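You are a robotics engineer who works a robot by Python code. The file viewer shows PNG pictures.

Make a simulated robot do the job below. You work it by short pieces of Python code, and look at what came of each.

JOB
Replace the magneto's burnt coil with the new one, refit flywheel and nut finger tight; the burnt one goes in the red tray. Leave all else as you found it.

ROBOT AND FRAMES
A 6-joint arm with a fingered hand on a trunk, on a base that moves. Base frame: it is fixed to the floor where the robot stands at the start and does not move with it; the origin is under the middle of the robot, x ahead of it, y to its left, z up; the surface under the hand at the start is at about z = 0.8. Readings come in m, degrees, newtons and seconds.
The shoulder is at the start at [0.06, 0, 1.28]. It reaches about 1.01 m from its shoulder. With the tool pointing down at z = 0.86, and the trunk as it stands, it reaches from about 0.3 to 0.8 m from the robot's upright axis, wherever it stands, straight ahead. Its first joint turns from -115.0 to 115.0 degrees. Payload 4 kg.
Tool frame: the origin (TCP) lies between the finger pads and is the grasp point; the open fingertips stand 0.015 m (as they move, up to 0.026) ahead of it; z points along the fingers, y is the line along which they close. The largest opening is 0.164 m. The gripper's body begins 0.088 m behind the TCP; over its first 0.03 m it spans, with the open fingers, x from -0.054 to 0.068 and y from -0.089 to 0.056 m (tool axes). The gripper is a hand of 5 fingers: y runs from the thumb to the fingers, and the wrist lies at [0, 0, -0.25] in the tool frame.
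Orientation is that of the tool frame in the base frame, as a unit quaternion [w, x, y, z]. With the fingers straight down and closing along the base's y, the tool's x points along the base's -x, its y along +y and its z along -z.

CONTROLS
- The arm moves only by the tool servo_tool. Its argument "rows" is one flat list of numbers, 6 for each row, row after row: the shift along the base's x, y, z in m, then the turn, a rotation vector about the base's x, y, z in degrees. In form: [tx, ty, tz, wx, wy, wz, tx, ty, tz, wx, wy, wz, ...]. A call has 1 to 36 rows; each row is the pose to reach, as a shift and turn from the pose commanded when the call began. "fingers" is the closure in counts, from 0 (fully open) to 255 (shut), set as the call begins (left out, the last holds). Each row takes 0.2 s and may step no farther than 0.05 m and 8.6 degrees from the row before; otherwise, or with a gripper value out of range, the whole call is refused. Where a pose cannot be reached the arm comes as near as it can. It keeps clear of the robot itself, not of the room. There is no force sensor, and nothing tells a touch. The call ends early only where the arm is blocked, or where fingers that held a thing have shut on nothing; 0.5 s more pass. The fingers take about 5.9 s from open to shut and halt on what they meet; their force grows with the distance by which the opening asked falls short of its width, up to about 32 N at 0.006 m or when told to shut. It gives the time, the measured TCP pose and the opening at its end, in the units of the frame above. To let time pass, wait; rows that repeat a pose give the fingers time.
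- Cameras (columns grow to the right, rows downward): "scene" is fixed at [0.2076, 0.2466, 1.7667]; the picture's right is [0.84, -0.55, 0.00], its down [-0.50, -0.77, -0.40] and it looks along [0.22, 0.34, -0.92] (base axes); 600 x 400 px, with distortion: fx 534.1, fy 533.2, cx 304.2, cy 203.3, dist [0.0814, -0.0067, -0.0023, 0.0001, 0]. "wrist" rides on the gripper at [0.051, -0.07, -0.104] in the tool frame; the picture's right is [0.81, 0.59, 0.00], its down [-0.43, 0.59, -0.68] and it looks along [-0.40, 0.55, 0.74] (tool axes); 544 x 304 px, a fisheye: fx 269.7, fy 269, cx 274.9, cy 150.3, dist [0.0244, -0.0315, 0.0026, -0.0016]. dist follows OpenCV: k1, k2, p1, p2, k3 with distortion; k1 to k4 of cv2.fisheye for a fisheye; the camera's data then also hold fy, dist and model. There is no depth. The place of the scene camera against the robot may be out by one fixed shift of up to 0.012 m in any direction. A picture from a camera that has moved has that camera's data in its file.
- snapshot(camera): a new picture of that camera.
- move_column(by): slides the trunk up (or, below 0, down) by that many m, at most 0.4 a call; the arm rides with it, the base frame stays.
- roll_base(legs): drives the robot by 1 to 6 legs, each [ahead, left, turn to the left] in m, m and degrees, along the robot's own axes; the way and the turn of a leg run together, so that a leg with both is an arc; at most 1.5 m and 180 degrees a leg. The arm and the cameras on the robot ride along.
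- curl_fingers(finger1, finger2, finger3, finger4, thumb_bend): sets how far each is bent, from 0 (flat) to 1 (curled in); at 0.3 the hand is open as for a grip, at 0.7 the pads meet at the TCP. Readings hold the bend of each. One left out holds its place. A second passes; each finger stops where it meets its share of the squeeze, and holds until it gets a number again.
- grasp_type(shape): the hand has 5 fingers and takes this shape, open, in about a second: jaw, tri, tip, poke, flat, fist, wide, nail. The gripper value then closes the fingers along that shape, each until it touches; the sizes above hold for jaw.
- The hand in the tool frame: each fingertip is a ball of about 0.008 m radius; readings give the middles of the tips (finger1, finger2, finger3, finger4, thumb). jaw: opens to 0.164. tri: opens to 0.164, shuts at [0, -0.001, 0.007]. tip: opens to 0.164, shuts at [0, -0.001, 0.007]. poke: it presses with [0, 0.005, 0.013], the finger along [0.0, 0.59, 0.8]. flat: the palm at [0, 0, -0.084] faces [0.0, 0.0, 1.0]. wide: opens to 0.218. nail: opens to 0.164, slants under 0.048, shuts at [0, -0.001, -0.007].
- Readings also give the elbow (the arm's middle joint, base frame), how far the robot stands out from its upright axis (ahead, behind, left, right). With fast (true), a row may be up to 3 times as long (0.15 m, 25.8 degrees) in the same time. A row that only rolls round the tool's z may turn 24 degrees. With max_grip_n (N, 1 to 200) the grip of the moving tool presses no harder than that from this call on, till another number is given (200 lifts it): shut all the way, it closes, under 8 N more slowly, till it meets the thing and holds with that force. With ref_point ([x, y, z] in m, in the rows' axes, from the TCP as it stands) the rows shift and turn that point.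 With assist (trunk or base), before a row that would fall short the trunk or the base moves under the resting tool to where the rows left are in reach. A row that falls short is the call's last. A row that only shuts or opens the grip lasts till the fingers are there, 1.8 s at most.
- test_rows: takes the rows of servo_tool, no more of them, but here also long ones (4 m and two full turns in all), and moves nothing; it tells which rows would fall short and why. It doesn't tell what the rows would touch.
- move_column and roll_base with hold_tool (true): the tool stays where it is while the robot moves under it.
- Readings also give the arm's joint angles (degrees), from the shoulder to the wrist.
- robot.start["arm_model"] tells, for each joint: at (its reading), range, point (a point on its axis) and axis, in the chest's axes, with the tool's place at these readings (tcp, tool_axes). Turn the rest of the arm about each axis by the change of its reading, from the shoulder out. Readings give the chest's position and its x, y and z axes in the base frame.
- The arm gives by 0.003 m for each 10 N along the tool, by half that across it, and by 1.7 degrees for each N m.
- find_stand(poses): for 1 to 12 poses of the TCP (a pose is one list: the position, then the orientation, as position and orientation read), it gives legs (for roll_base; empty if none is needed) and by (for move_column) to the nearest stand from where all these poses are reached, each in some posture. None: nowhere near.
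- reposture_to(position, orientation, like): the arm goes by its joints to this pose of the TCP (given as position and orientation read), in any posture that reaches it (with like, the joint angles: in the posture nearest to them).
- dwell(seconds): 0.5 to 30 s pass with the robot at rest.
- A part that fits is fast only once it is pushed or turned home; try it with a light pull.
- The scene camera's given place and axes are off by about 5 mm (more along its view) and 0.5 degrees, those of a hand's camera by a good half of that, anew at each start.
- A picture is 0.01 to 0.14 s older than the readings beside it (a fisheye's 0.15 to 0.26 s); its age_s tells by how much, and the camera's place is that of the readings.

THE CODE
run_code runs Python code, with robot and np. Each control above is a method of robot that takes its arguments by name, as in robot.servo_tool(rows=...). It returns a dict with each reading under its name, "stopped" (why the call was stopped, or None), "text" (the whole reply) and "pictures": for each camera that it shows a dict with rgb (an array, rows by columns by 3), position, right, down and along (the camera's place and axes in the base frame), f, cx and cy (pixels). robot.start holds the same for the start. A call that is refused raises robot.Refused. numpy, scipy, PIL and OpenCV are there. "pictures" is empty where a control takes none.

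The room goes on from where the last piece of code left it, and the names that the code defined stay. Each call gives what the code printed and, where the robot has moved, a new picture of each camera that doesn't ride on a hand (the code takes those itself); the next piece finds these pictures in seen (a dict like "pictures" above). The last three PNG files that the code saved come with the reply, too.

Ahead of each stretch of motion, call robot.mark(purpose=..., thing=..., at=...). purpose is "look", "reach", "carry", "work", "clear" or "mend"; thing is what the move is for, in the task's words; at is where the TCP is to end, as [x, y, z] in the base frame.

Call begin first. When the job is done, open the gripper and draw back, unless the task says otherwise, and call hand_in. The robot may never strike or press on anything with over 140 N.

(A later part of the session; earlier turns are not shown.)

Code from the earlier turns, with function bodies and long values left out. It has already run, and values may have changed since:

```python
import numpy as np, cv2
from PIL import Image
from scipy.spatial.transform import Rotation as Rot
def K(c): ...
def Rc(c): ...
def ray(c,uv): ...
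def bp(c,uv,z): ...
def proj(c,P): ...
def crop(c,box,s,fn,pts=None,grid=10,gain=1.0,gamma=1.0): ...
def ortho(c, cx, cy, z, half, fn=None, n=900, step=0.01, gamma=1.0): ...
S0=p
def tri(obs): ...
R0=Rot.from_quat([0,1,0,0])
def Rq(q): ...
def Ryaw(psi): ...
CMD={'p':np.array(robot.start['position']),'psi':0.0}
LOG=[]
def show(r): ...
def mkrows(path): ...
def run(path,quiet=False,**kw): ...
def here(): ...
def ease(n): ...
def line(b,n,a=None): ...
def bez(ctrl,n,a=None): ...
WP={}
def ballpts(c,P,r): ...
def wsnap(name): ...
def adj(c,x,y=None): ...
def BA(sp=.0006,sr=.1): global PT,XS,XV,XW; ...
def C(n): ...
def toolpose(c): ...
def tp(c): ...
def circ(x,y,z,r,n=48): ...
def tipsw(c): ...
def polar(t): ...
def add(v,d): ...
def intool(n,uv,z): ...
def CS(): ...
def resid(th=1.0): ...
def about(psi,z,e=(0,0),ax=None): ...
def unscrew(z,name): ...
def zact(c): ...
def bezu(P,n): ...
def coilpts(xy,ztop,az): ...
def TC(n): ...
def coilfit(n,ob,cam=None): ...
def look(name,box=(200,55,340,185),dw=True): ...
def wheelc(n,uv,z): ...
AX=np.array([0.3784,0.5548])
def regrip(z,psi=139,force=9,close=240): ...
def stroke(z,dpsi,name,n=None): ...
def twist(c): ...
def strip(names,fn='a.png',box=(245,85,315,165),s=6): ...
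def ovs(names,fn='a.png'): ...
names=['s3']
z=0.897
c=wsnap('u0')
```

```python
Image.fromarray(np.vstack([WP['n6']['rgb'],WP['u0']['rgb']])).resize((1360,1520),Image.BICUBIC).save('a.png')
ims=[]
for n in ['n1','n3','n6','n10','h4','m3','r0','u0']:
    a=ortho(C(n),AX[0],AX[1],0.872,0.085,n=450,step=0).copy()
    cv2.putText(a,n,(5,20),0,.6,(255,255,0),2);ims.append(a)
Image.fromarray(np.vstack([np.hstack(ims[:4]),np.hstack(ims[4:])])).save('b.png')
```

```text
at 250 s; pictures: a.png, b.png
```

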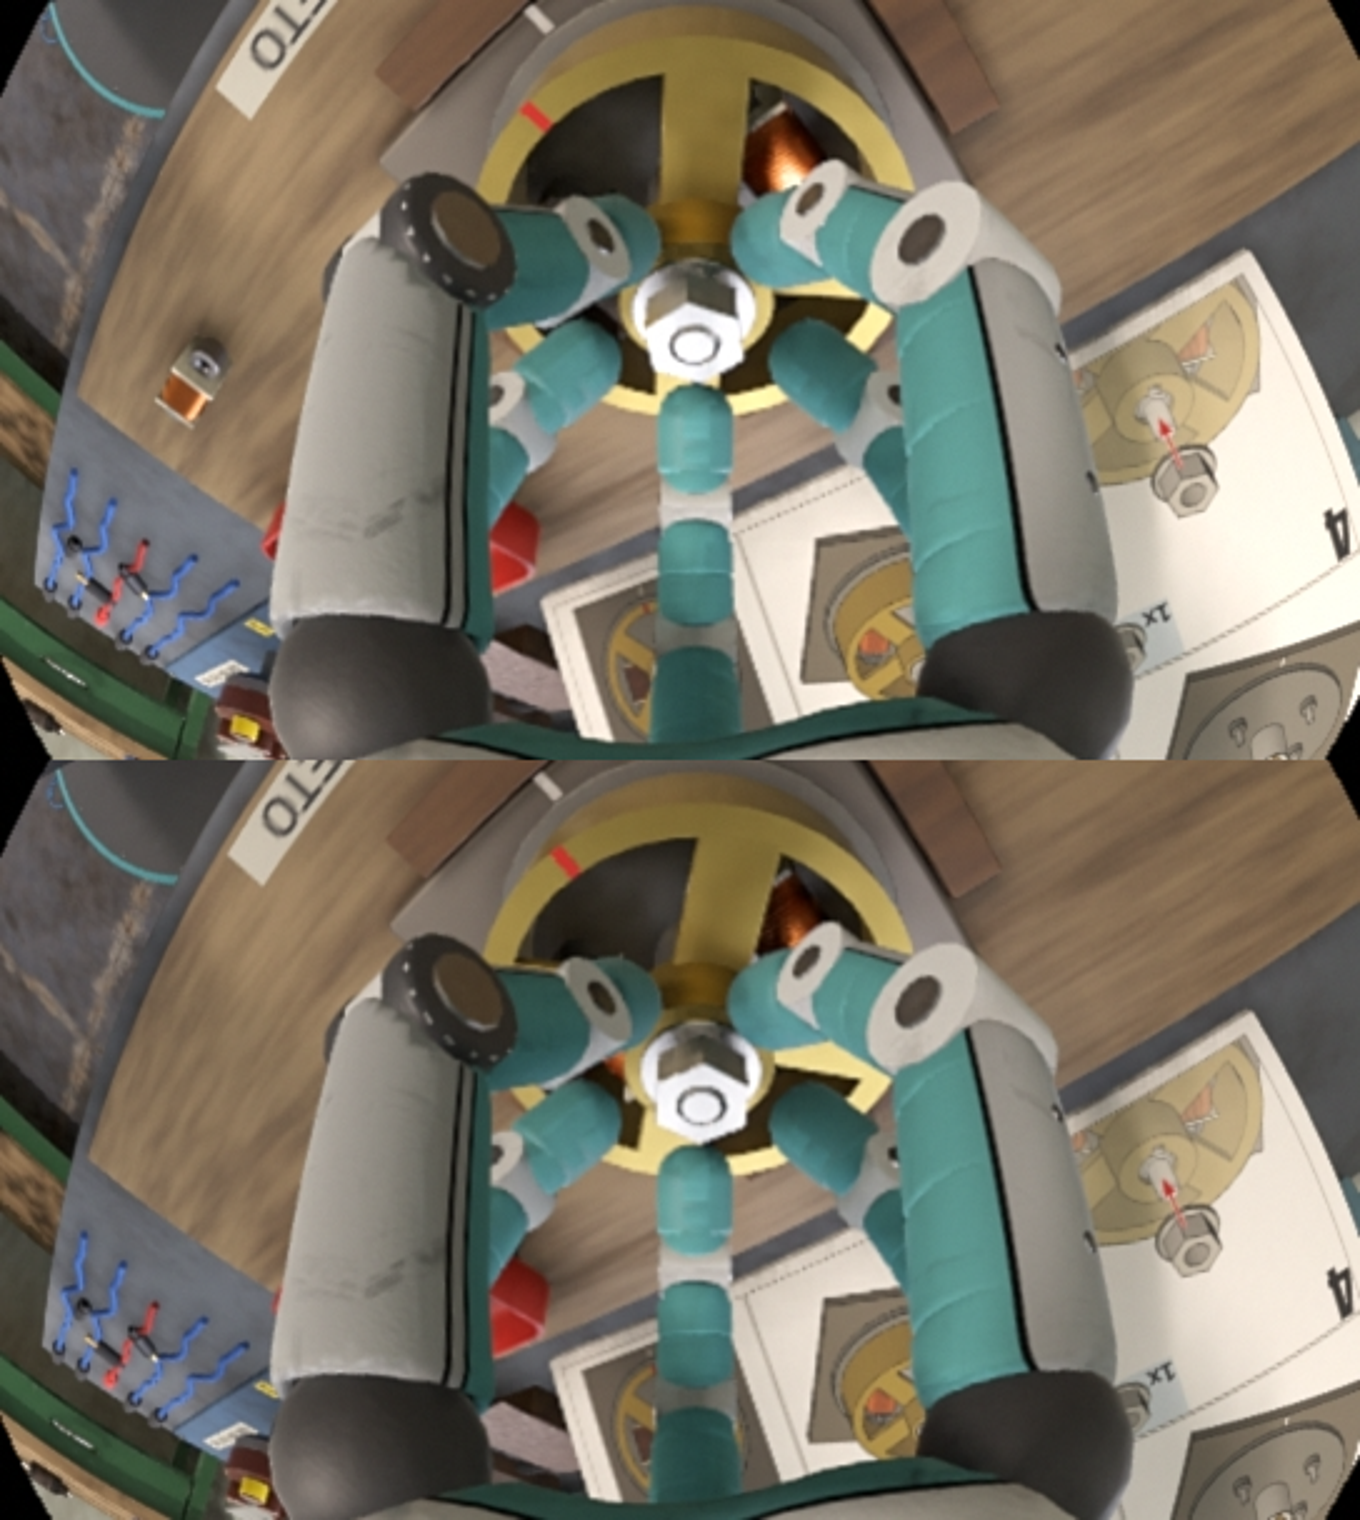

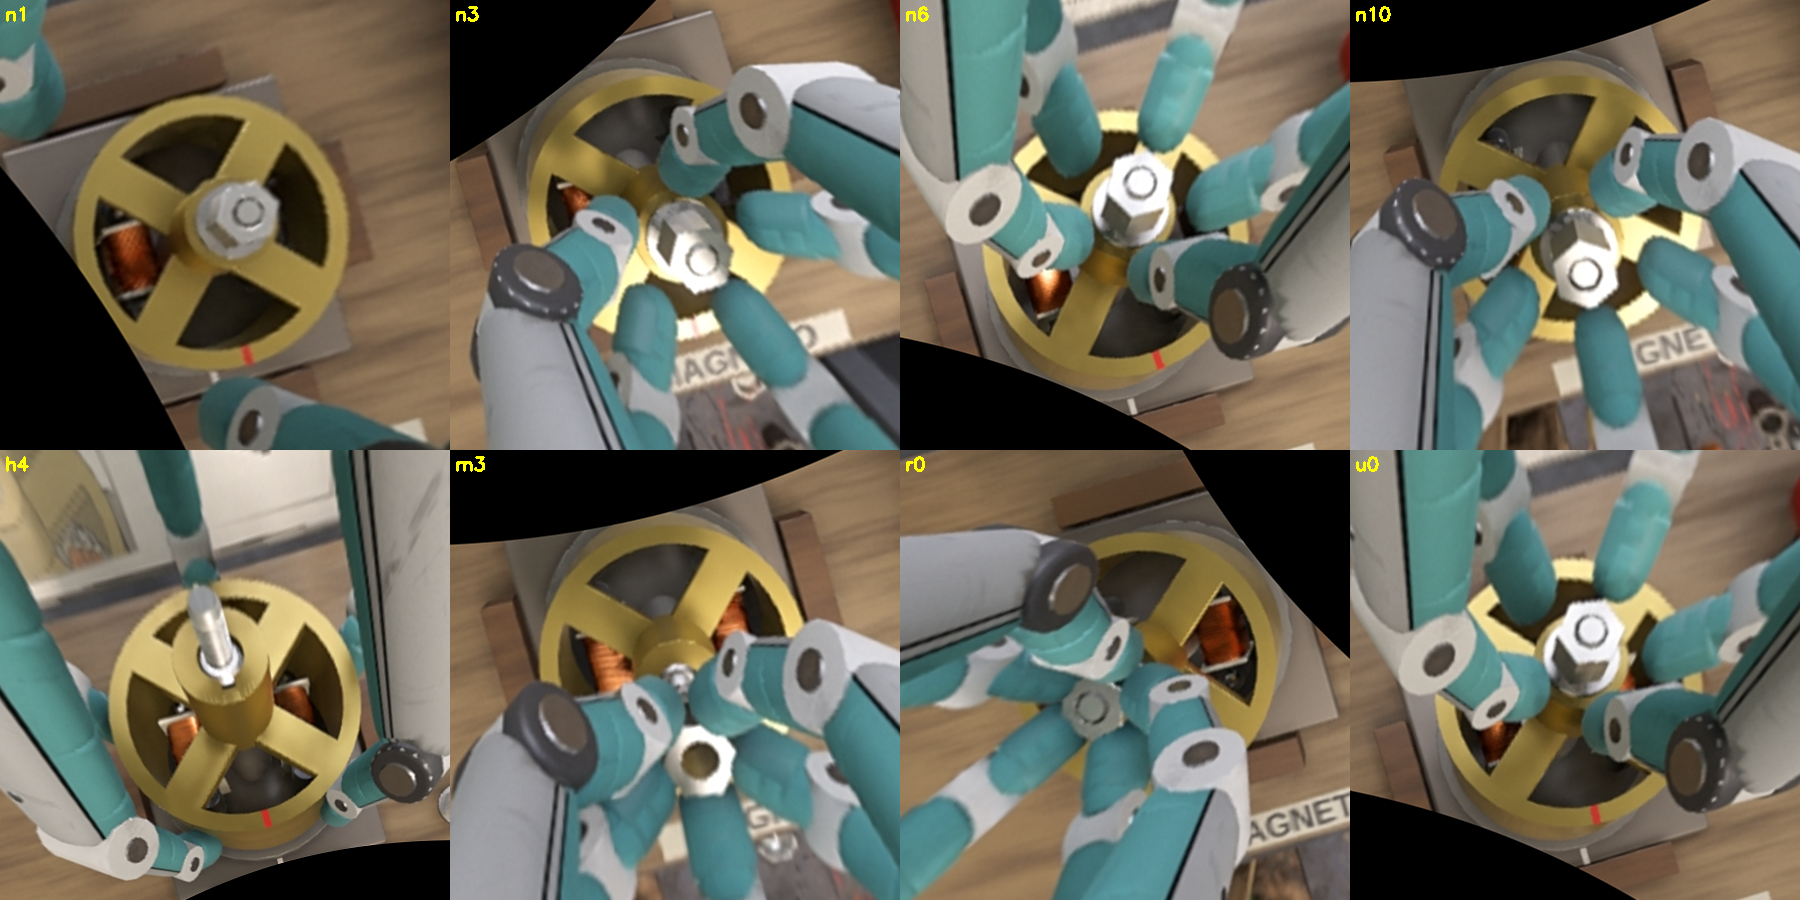

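```python
from scipy.ndimage import map_coordinates
import itertools
def prof(n,x0,w=2.5):
    g=WP[n]['rgb'].astype(float)
    ys=np.arange(90,160,0.1)
    return ys,np.mean([[map_coordinates(g[...,k],[ys,np.full_like(ys,x)],order=3) for k in range(3)] for x in np.linspace(x0-w,x0+w,7)],0)
W=1400;im=np.full((1200,W,3),255,np.uint8)
for j,(n,x0) in enumerate([('n6',277.3),('u0',280),('u0_3',280),('n3',278.3),('s0',280),('n11',280)]):
    ys,p=prof(n,x0)
    for k,col in enumerate([(255,0,0),(0,160,0),(0,0,255)]):
        pts=np.c_[(ys-90)*20,j*200+195-p[k]*0.72].astype(np.int32);cv2.polylines(im,[pts],False,col,1)
    cv2.putText(im,n,(5,j*200+15),0,.5,(0,0,0),1)
for y in range(90,160,2):
    cv2.line(im,((y-90)*20,0),((y-90)*20,1200),(220,220,220),1);cv2.putText(im,str(y),((y-90)*20,1198),0,.35,(0,0,0),1)
Image.fromarray(im).save('a.png')
strip(['n6','u0','n3','s0','n10','n11','r00','u0_3'],fn='b.png',box=(245,90,315,160),s=6)
```

```text
at 250 s; pictures: a.png, b.png
```

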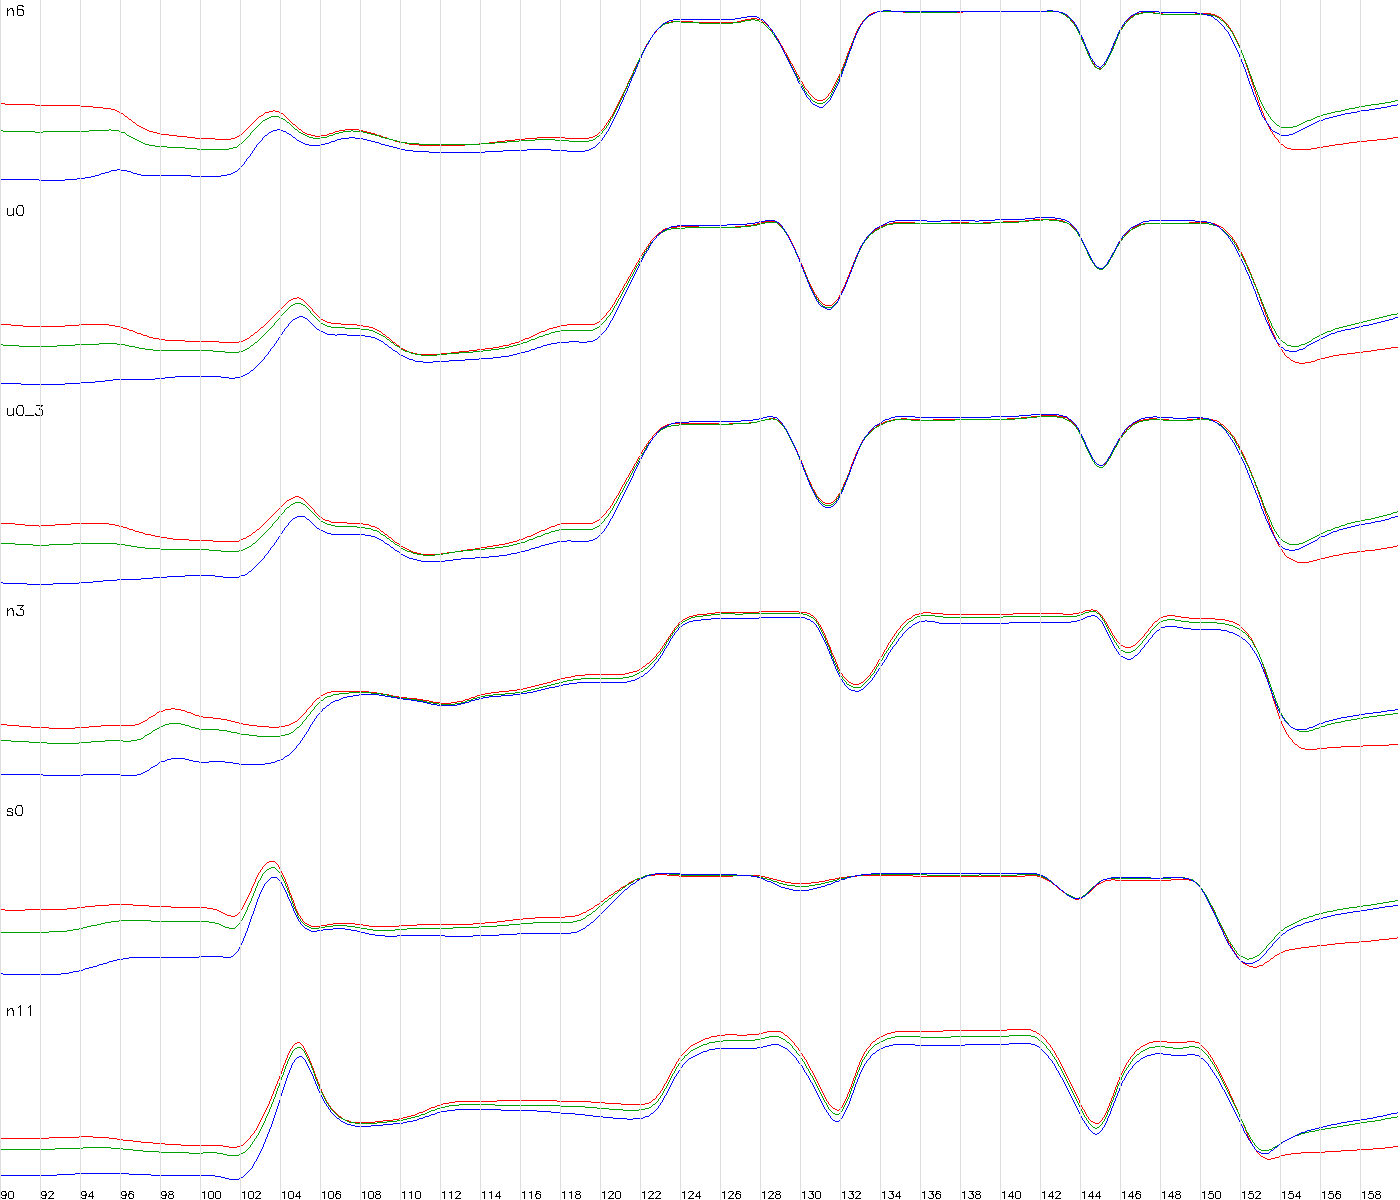

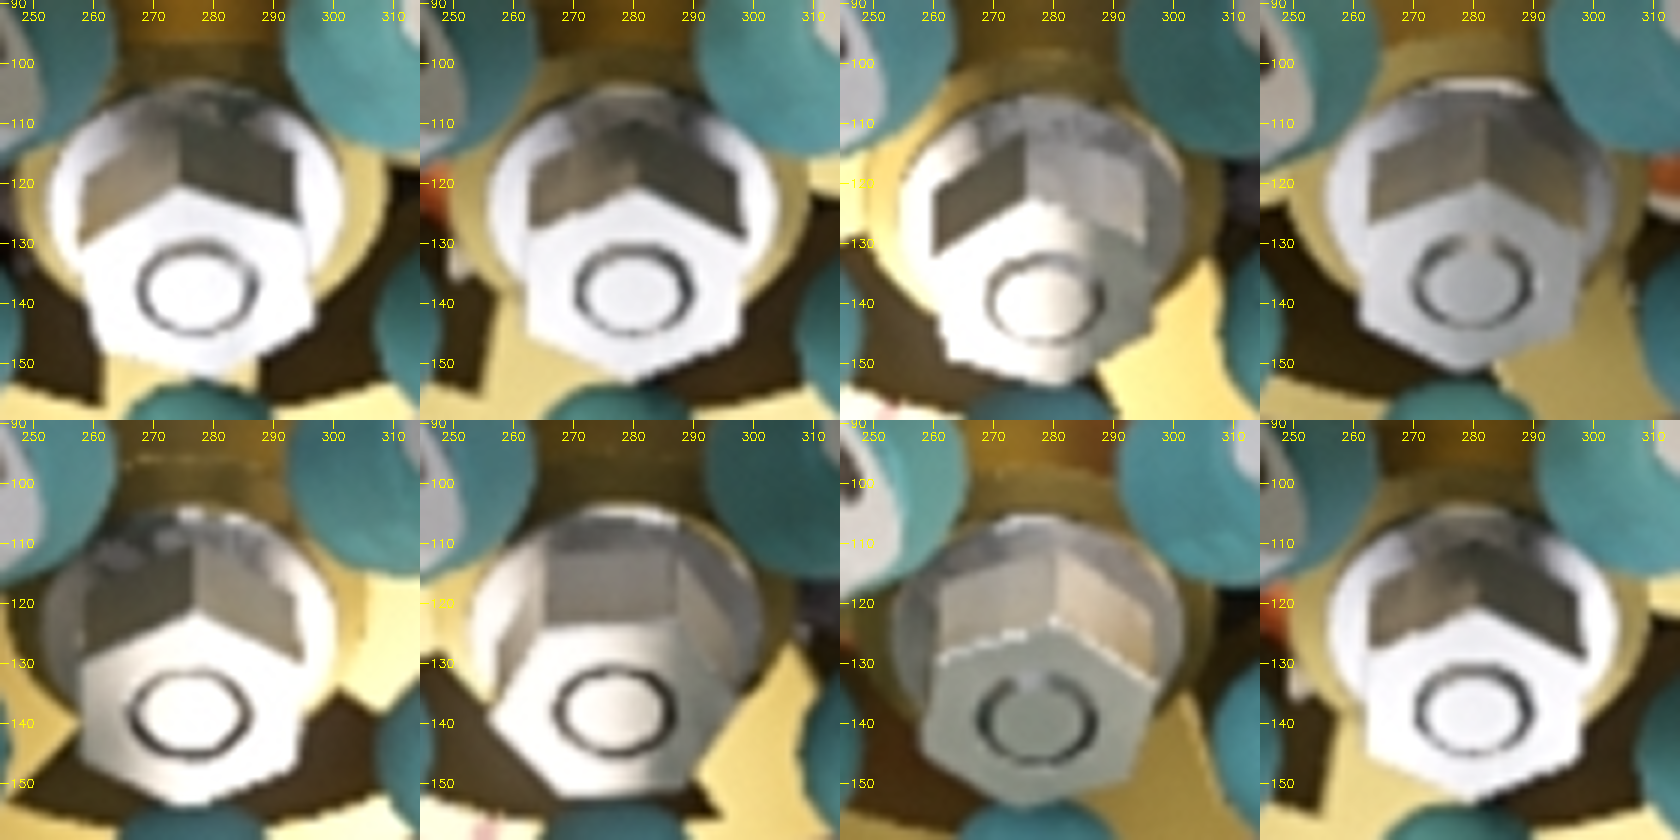

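```python
print(robot.start['position'])
end=np.array([0.45,0.27,1.03,-40.])
robot.mark(purpose='clear',thing='nut',at=list(map(float,end[:3])))
P=np.array([here(),[0.3779,0.554,1.0,-76],[0.385,0.52,1.03,-70],end])
n=12
s=(1-np.cos(np.pi*np.arange(1,n+1)/n))/2
tt=np.linspace(0,1,400)[:,None]
B=(1-tt)**3*P[0]+3*(1-tt)**2*tt*P[1]+3*(1-tt)*tt**2*P[2]+tt**3*P[3]
L=np.r_[0,np.cumsum(np.linalg.norm(np.diff(B[:,:3],axis=0),axis=1))]
n=14
s=(1-np.cos(np.pi*np.arange(1,n+1)/n))/2
path=[np.array([np.interp(si*L[-1],L,B[:,k]) for k in range(4)]) for si in s]
print(np.round(path,3))
r=run(path,fingers=0,max_grip_n=200)
sc=robot.snapshot(camera='scene')['pictures']['scene']
w=wsnap('end')
Image.fromarray(np.vstack([S0['rgb'],sc['rgb']])).resize((1200,1600),Image.BICUBIC).save('a.png')
Image.fromarray(np.hstack([crop(S0,(230,160,360,280),6,None),crop(sc,(230,160,360,280),6,None)])).save('b.png')
Image.fromarray(w['rgb']).resize((1088,608),Image.BICUBIC).save('c.png')
```

```text
[0.5034, 0.0699, 0.9778]
[[  0.378   0.554   0.902 -75.996]
 [  0.378   0.554   0.915 -75.926]
 [  0.379   0.551   0.937 -75.568]
 [  0.38    0.543   0.965 -74.337]
 [  0.386   0.522   0.992 -71.355]
 [  0.394   0.488   1.01  -66.896]
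 [  0.404   0.449   1.019 -61.934]
 [  0.414   0.409   1.025 -56.975]
 [  0.424   0.372   1.028 -52.307]
 [  0.432   0.338   1.029 -48.155]
 [  0.44    0.309   1.03  -44.712]
 [  0.445   0.288   1.03  -42.135]
 [  0.449   0.274   1.03  -40.54 ]
 [  0.45    0.27    1.03  -40.   ]]
t 252.8 pos [0.4514, 0.2692, 1.0293] cmd [0.45 0.27 1.03] -40.0 yaw,tilt [-39.99  -0.18  -0.19] w 0.1641 stop None
  j [-34.4, 26.8, 0.0, 115.4, -0.2, 37.6, -15.4] bend [0.3, 0.3, 0.3, 0.3, 0.3]
  tips [[0.0848, -0.0279, 0.0065], [0.0532, 0.0715, 0.0071], [-0.0527, 0.073, 0.0071], [-0.0855, -0.0278, 0.0073], [0.0004, -0.0899, 0.0067]]
at 253 s; pictures: scene, a.png, b.png, c.png
```

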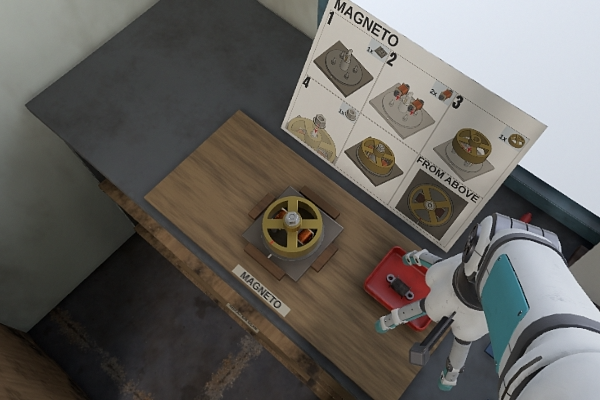

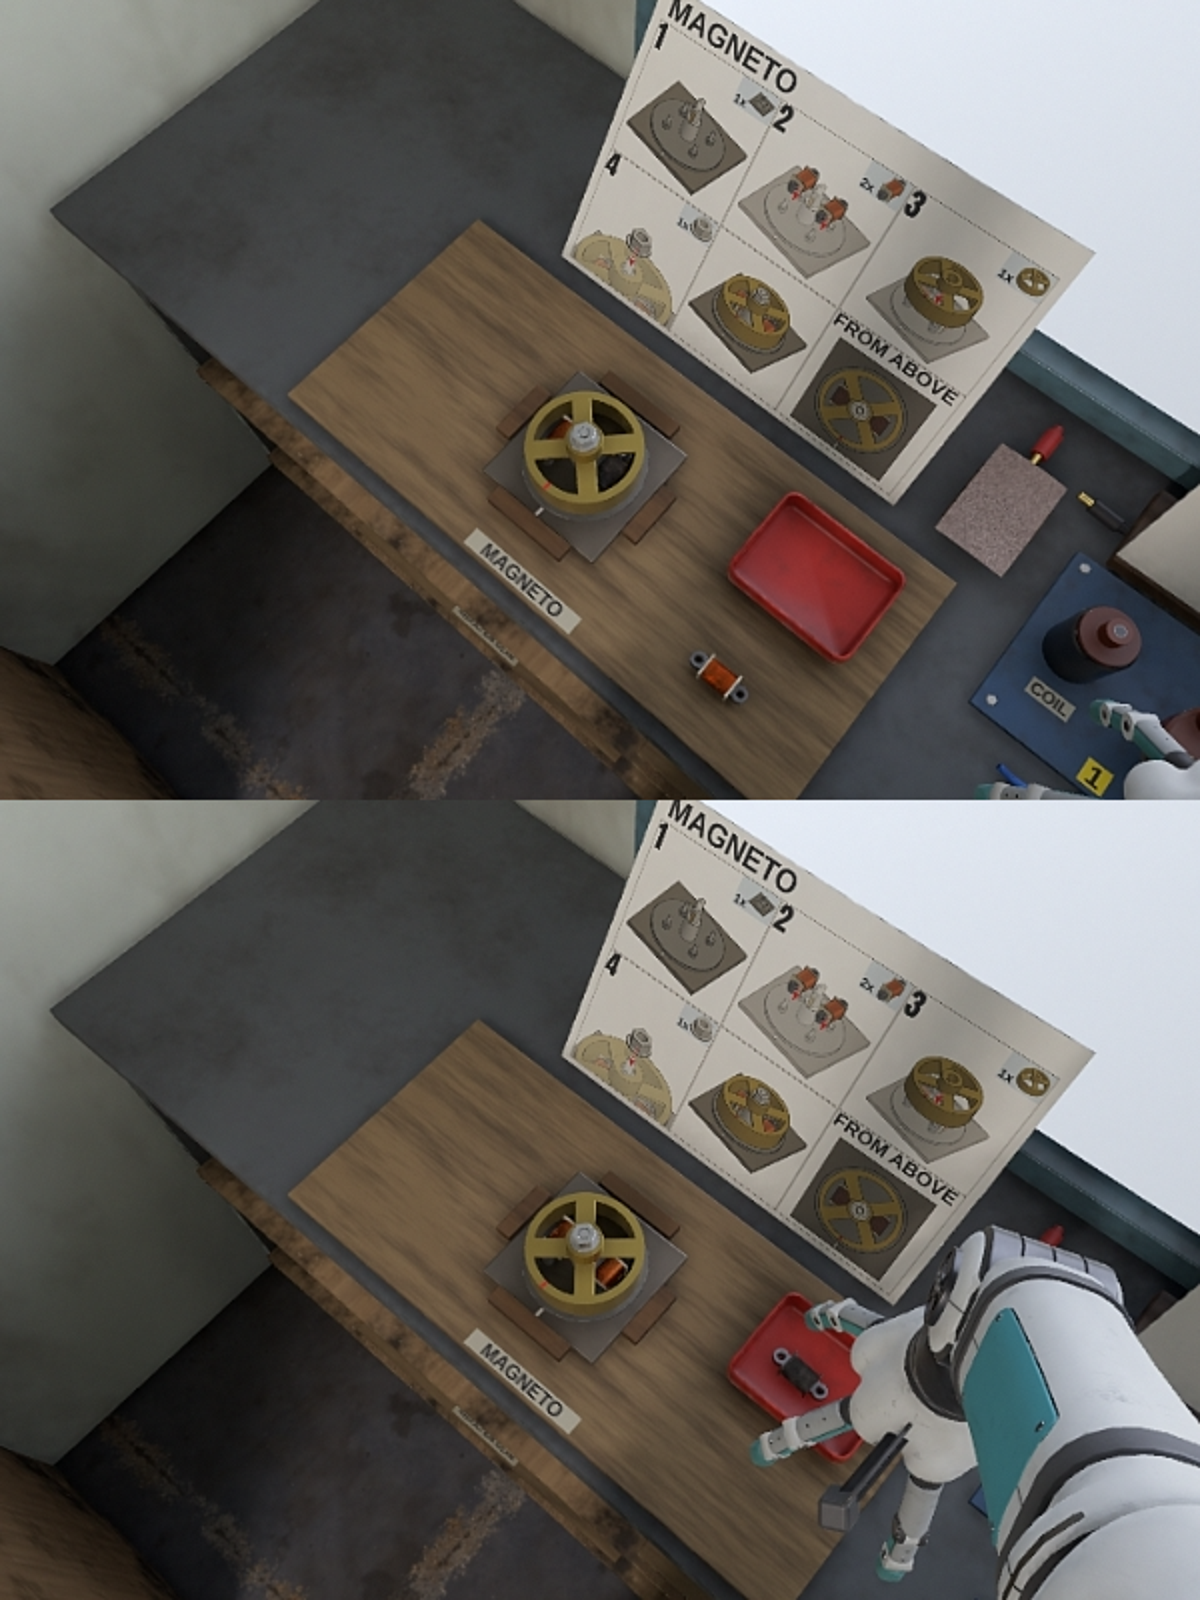

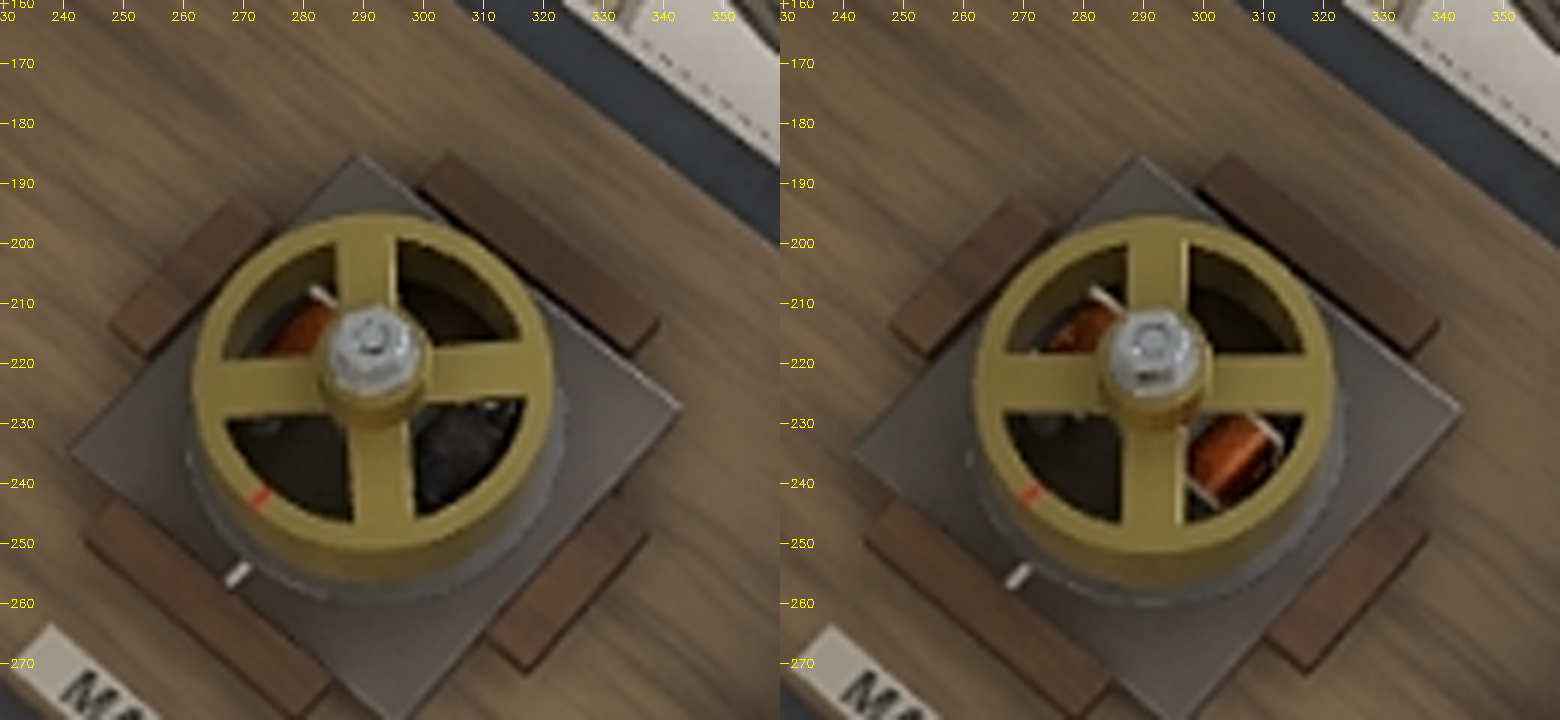

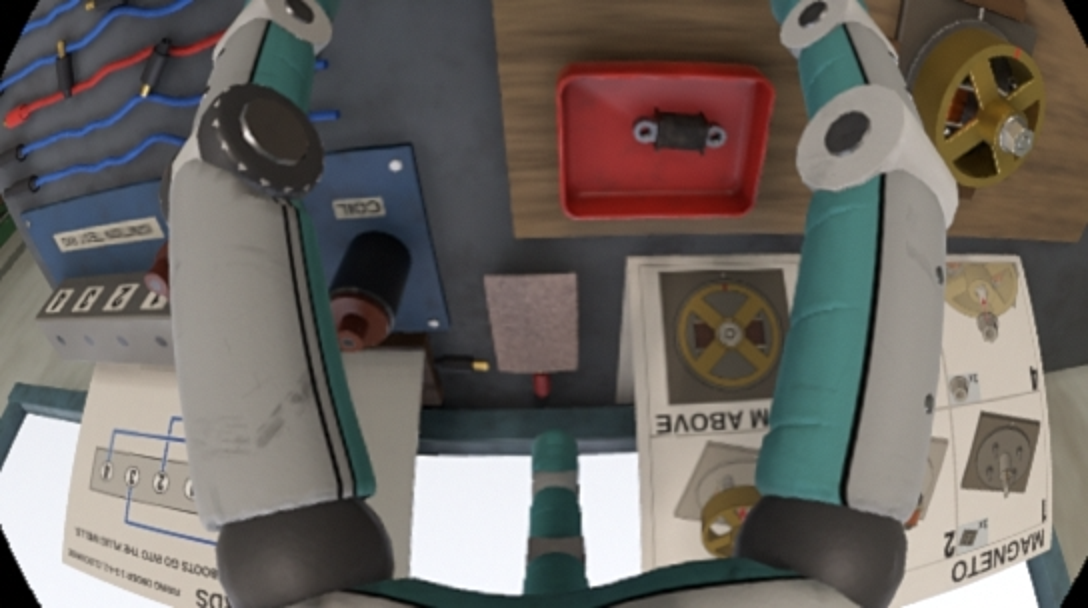

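Request:
hand_in()

```text
Handed in.
```

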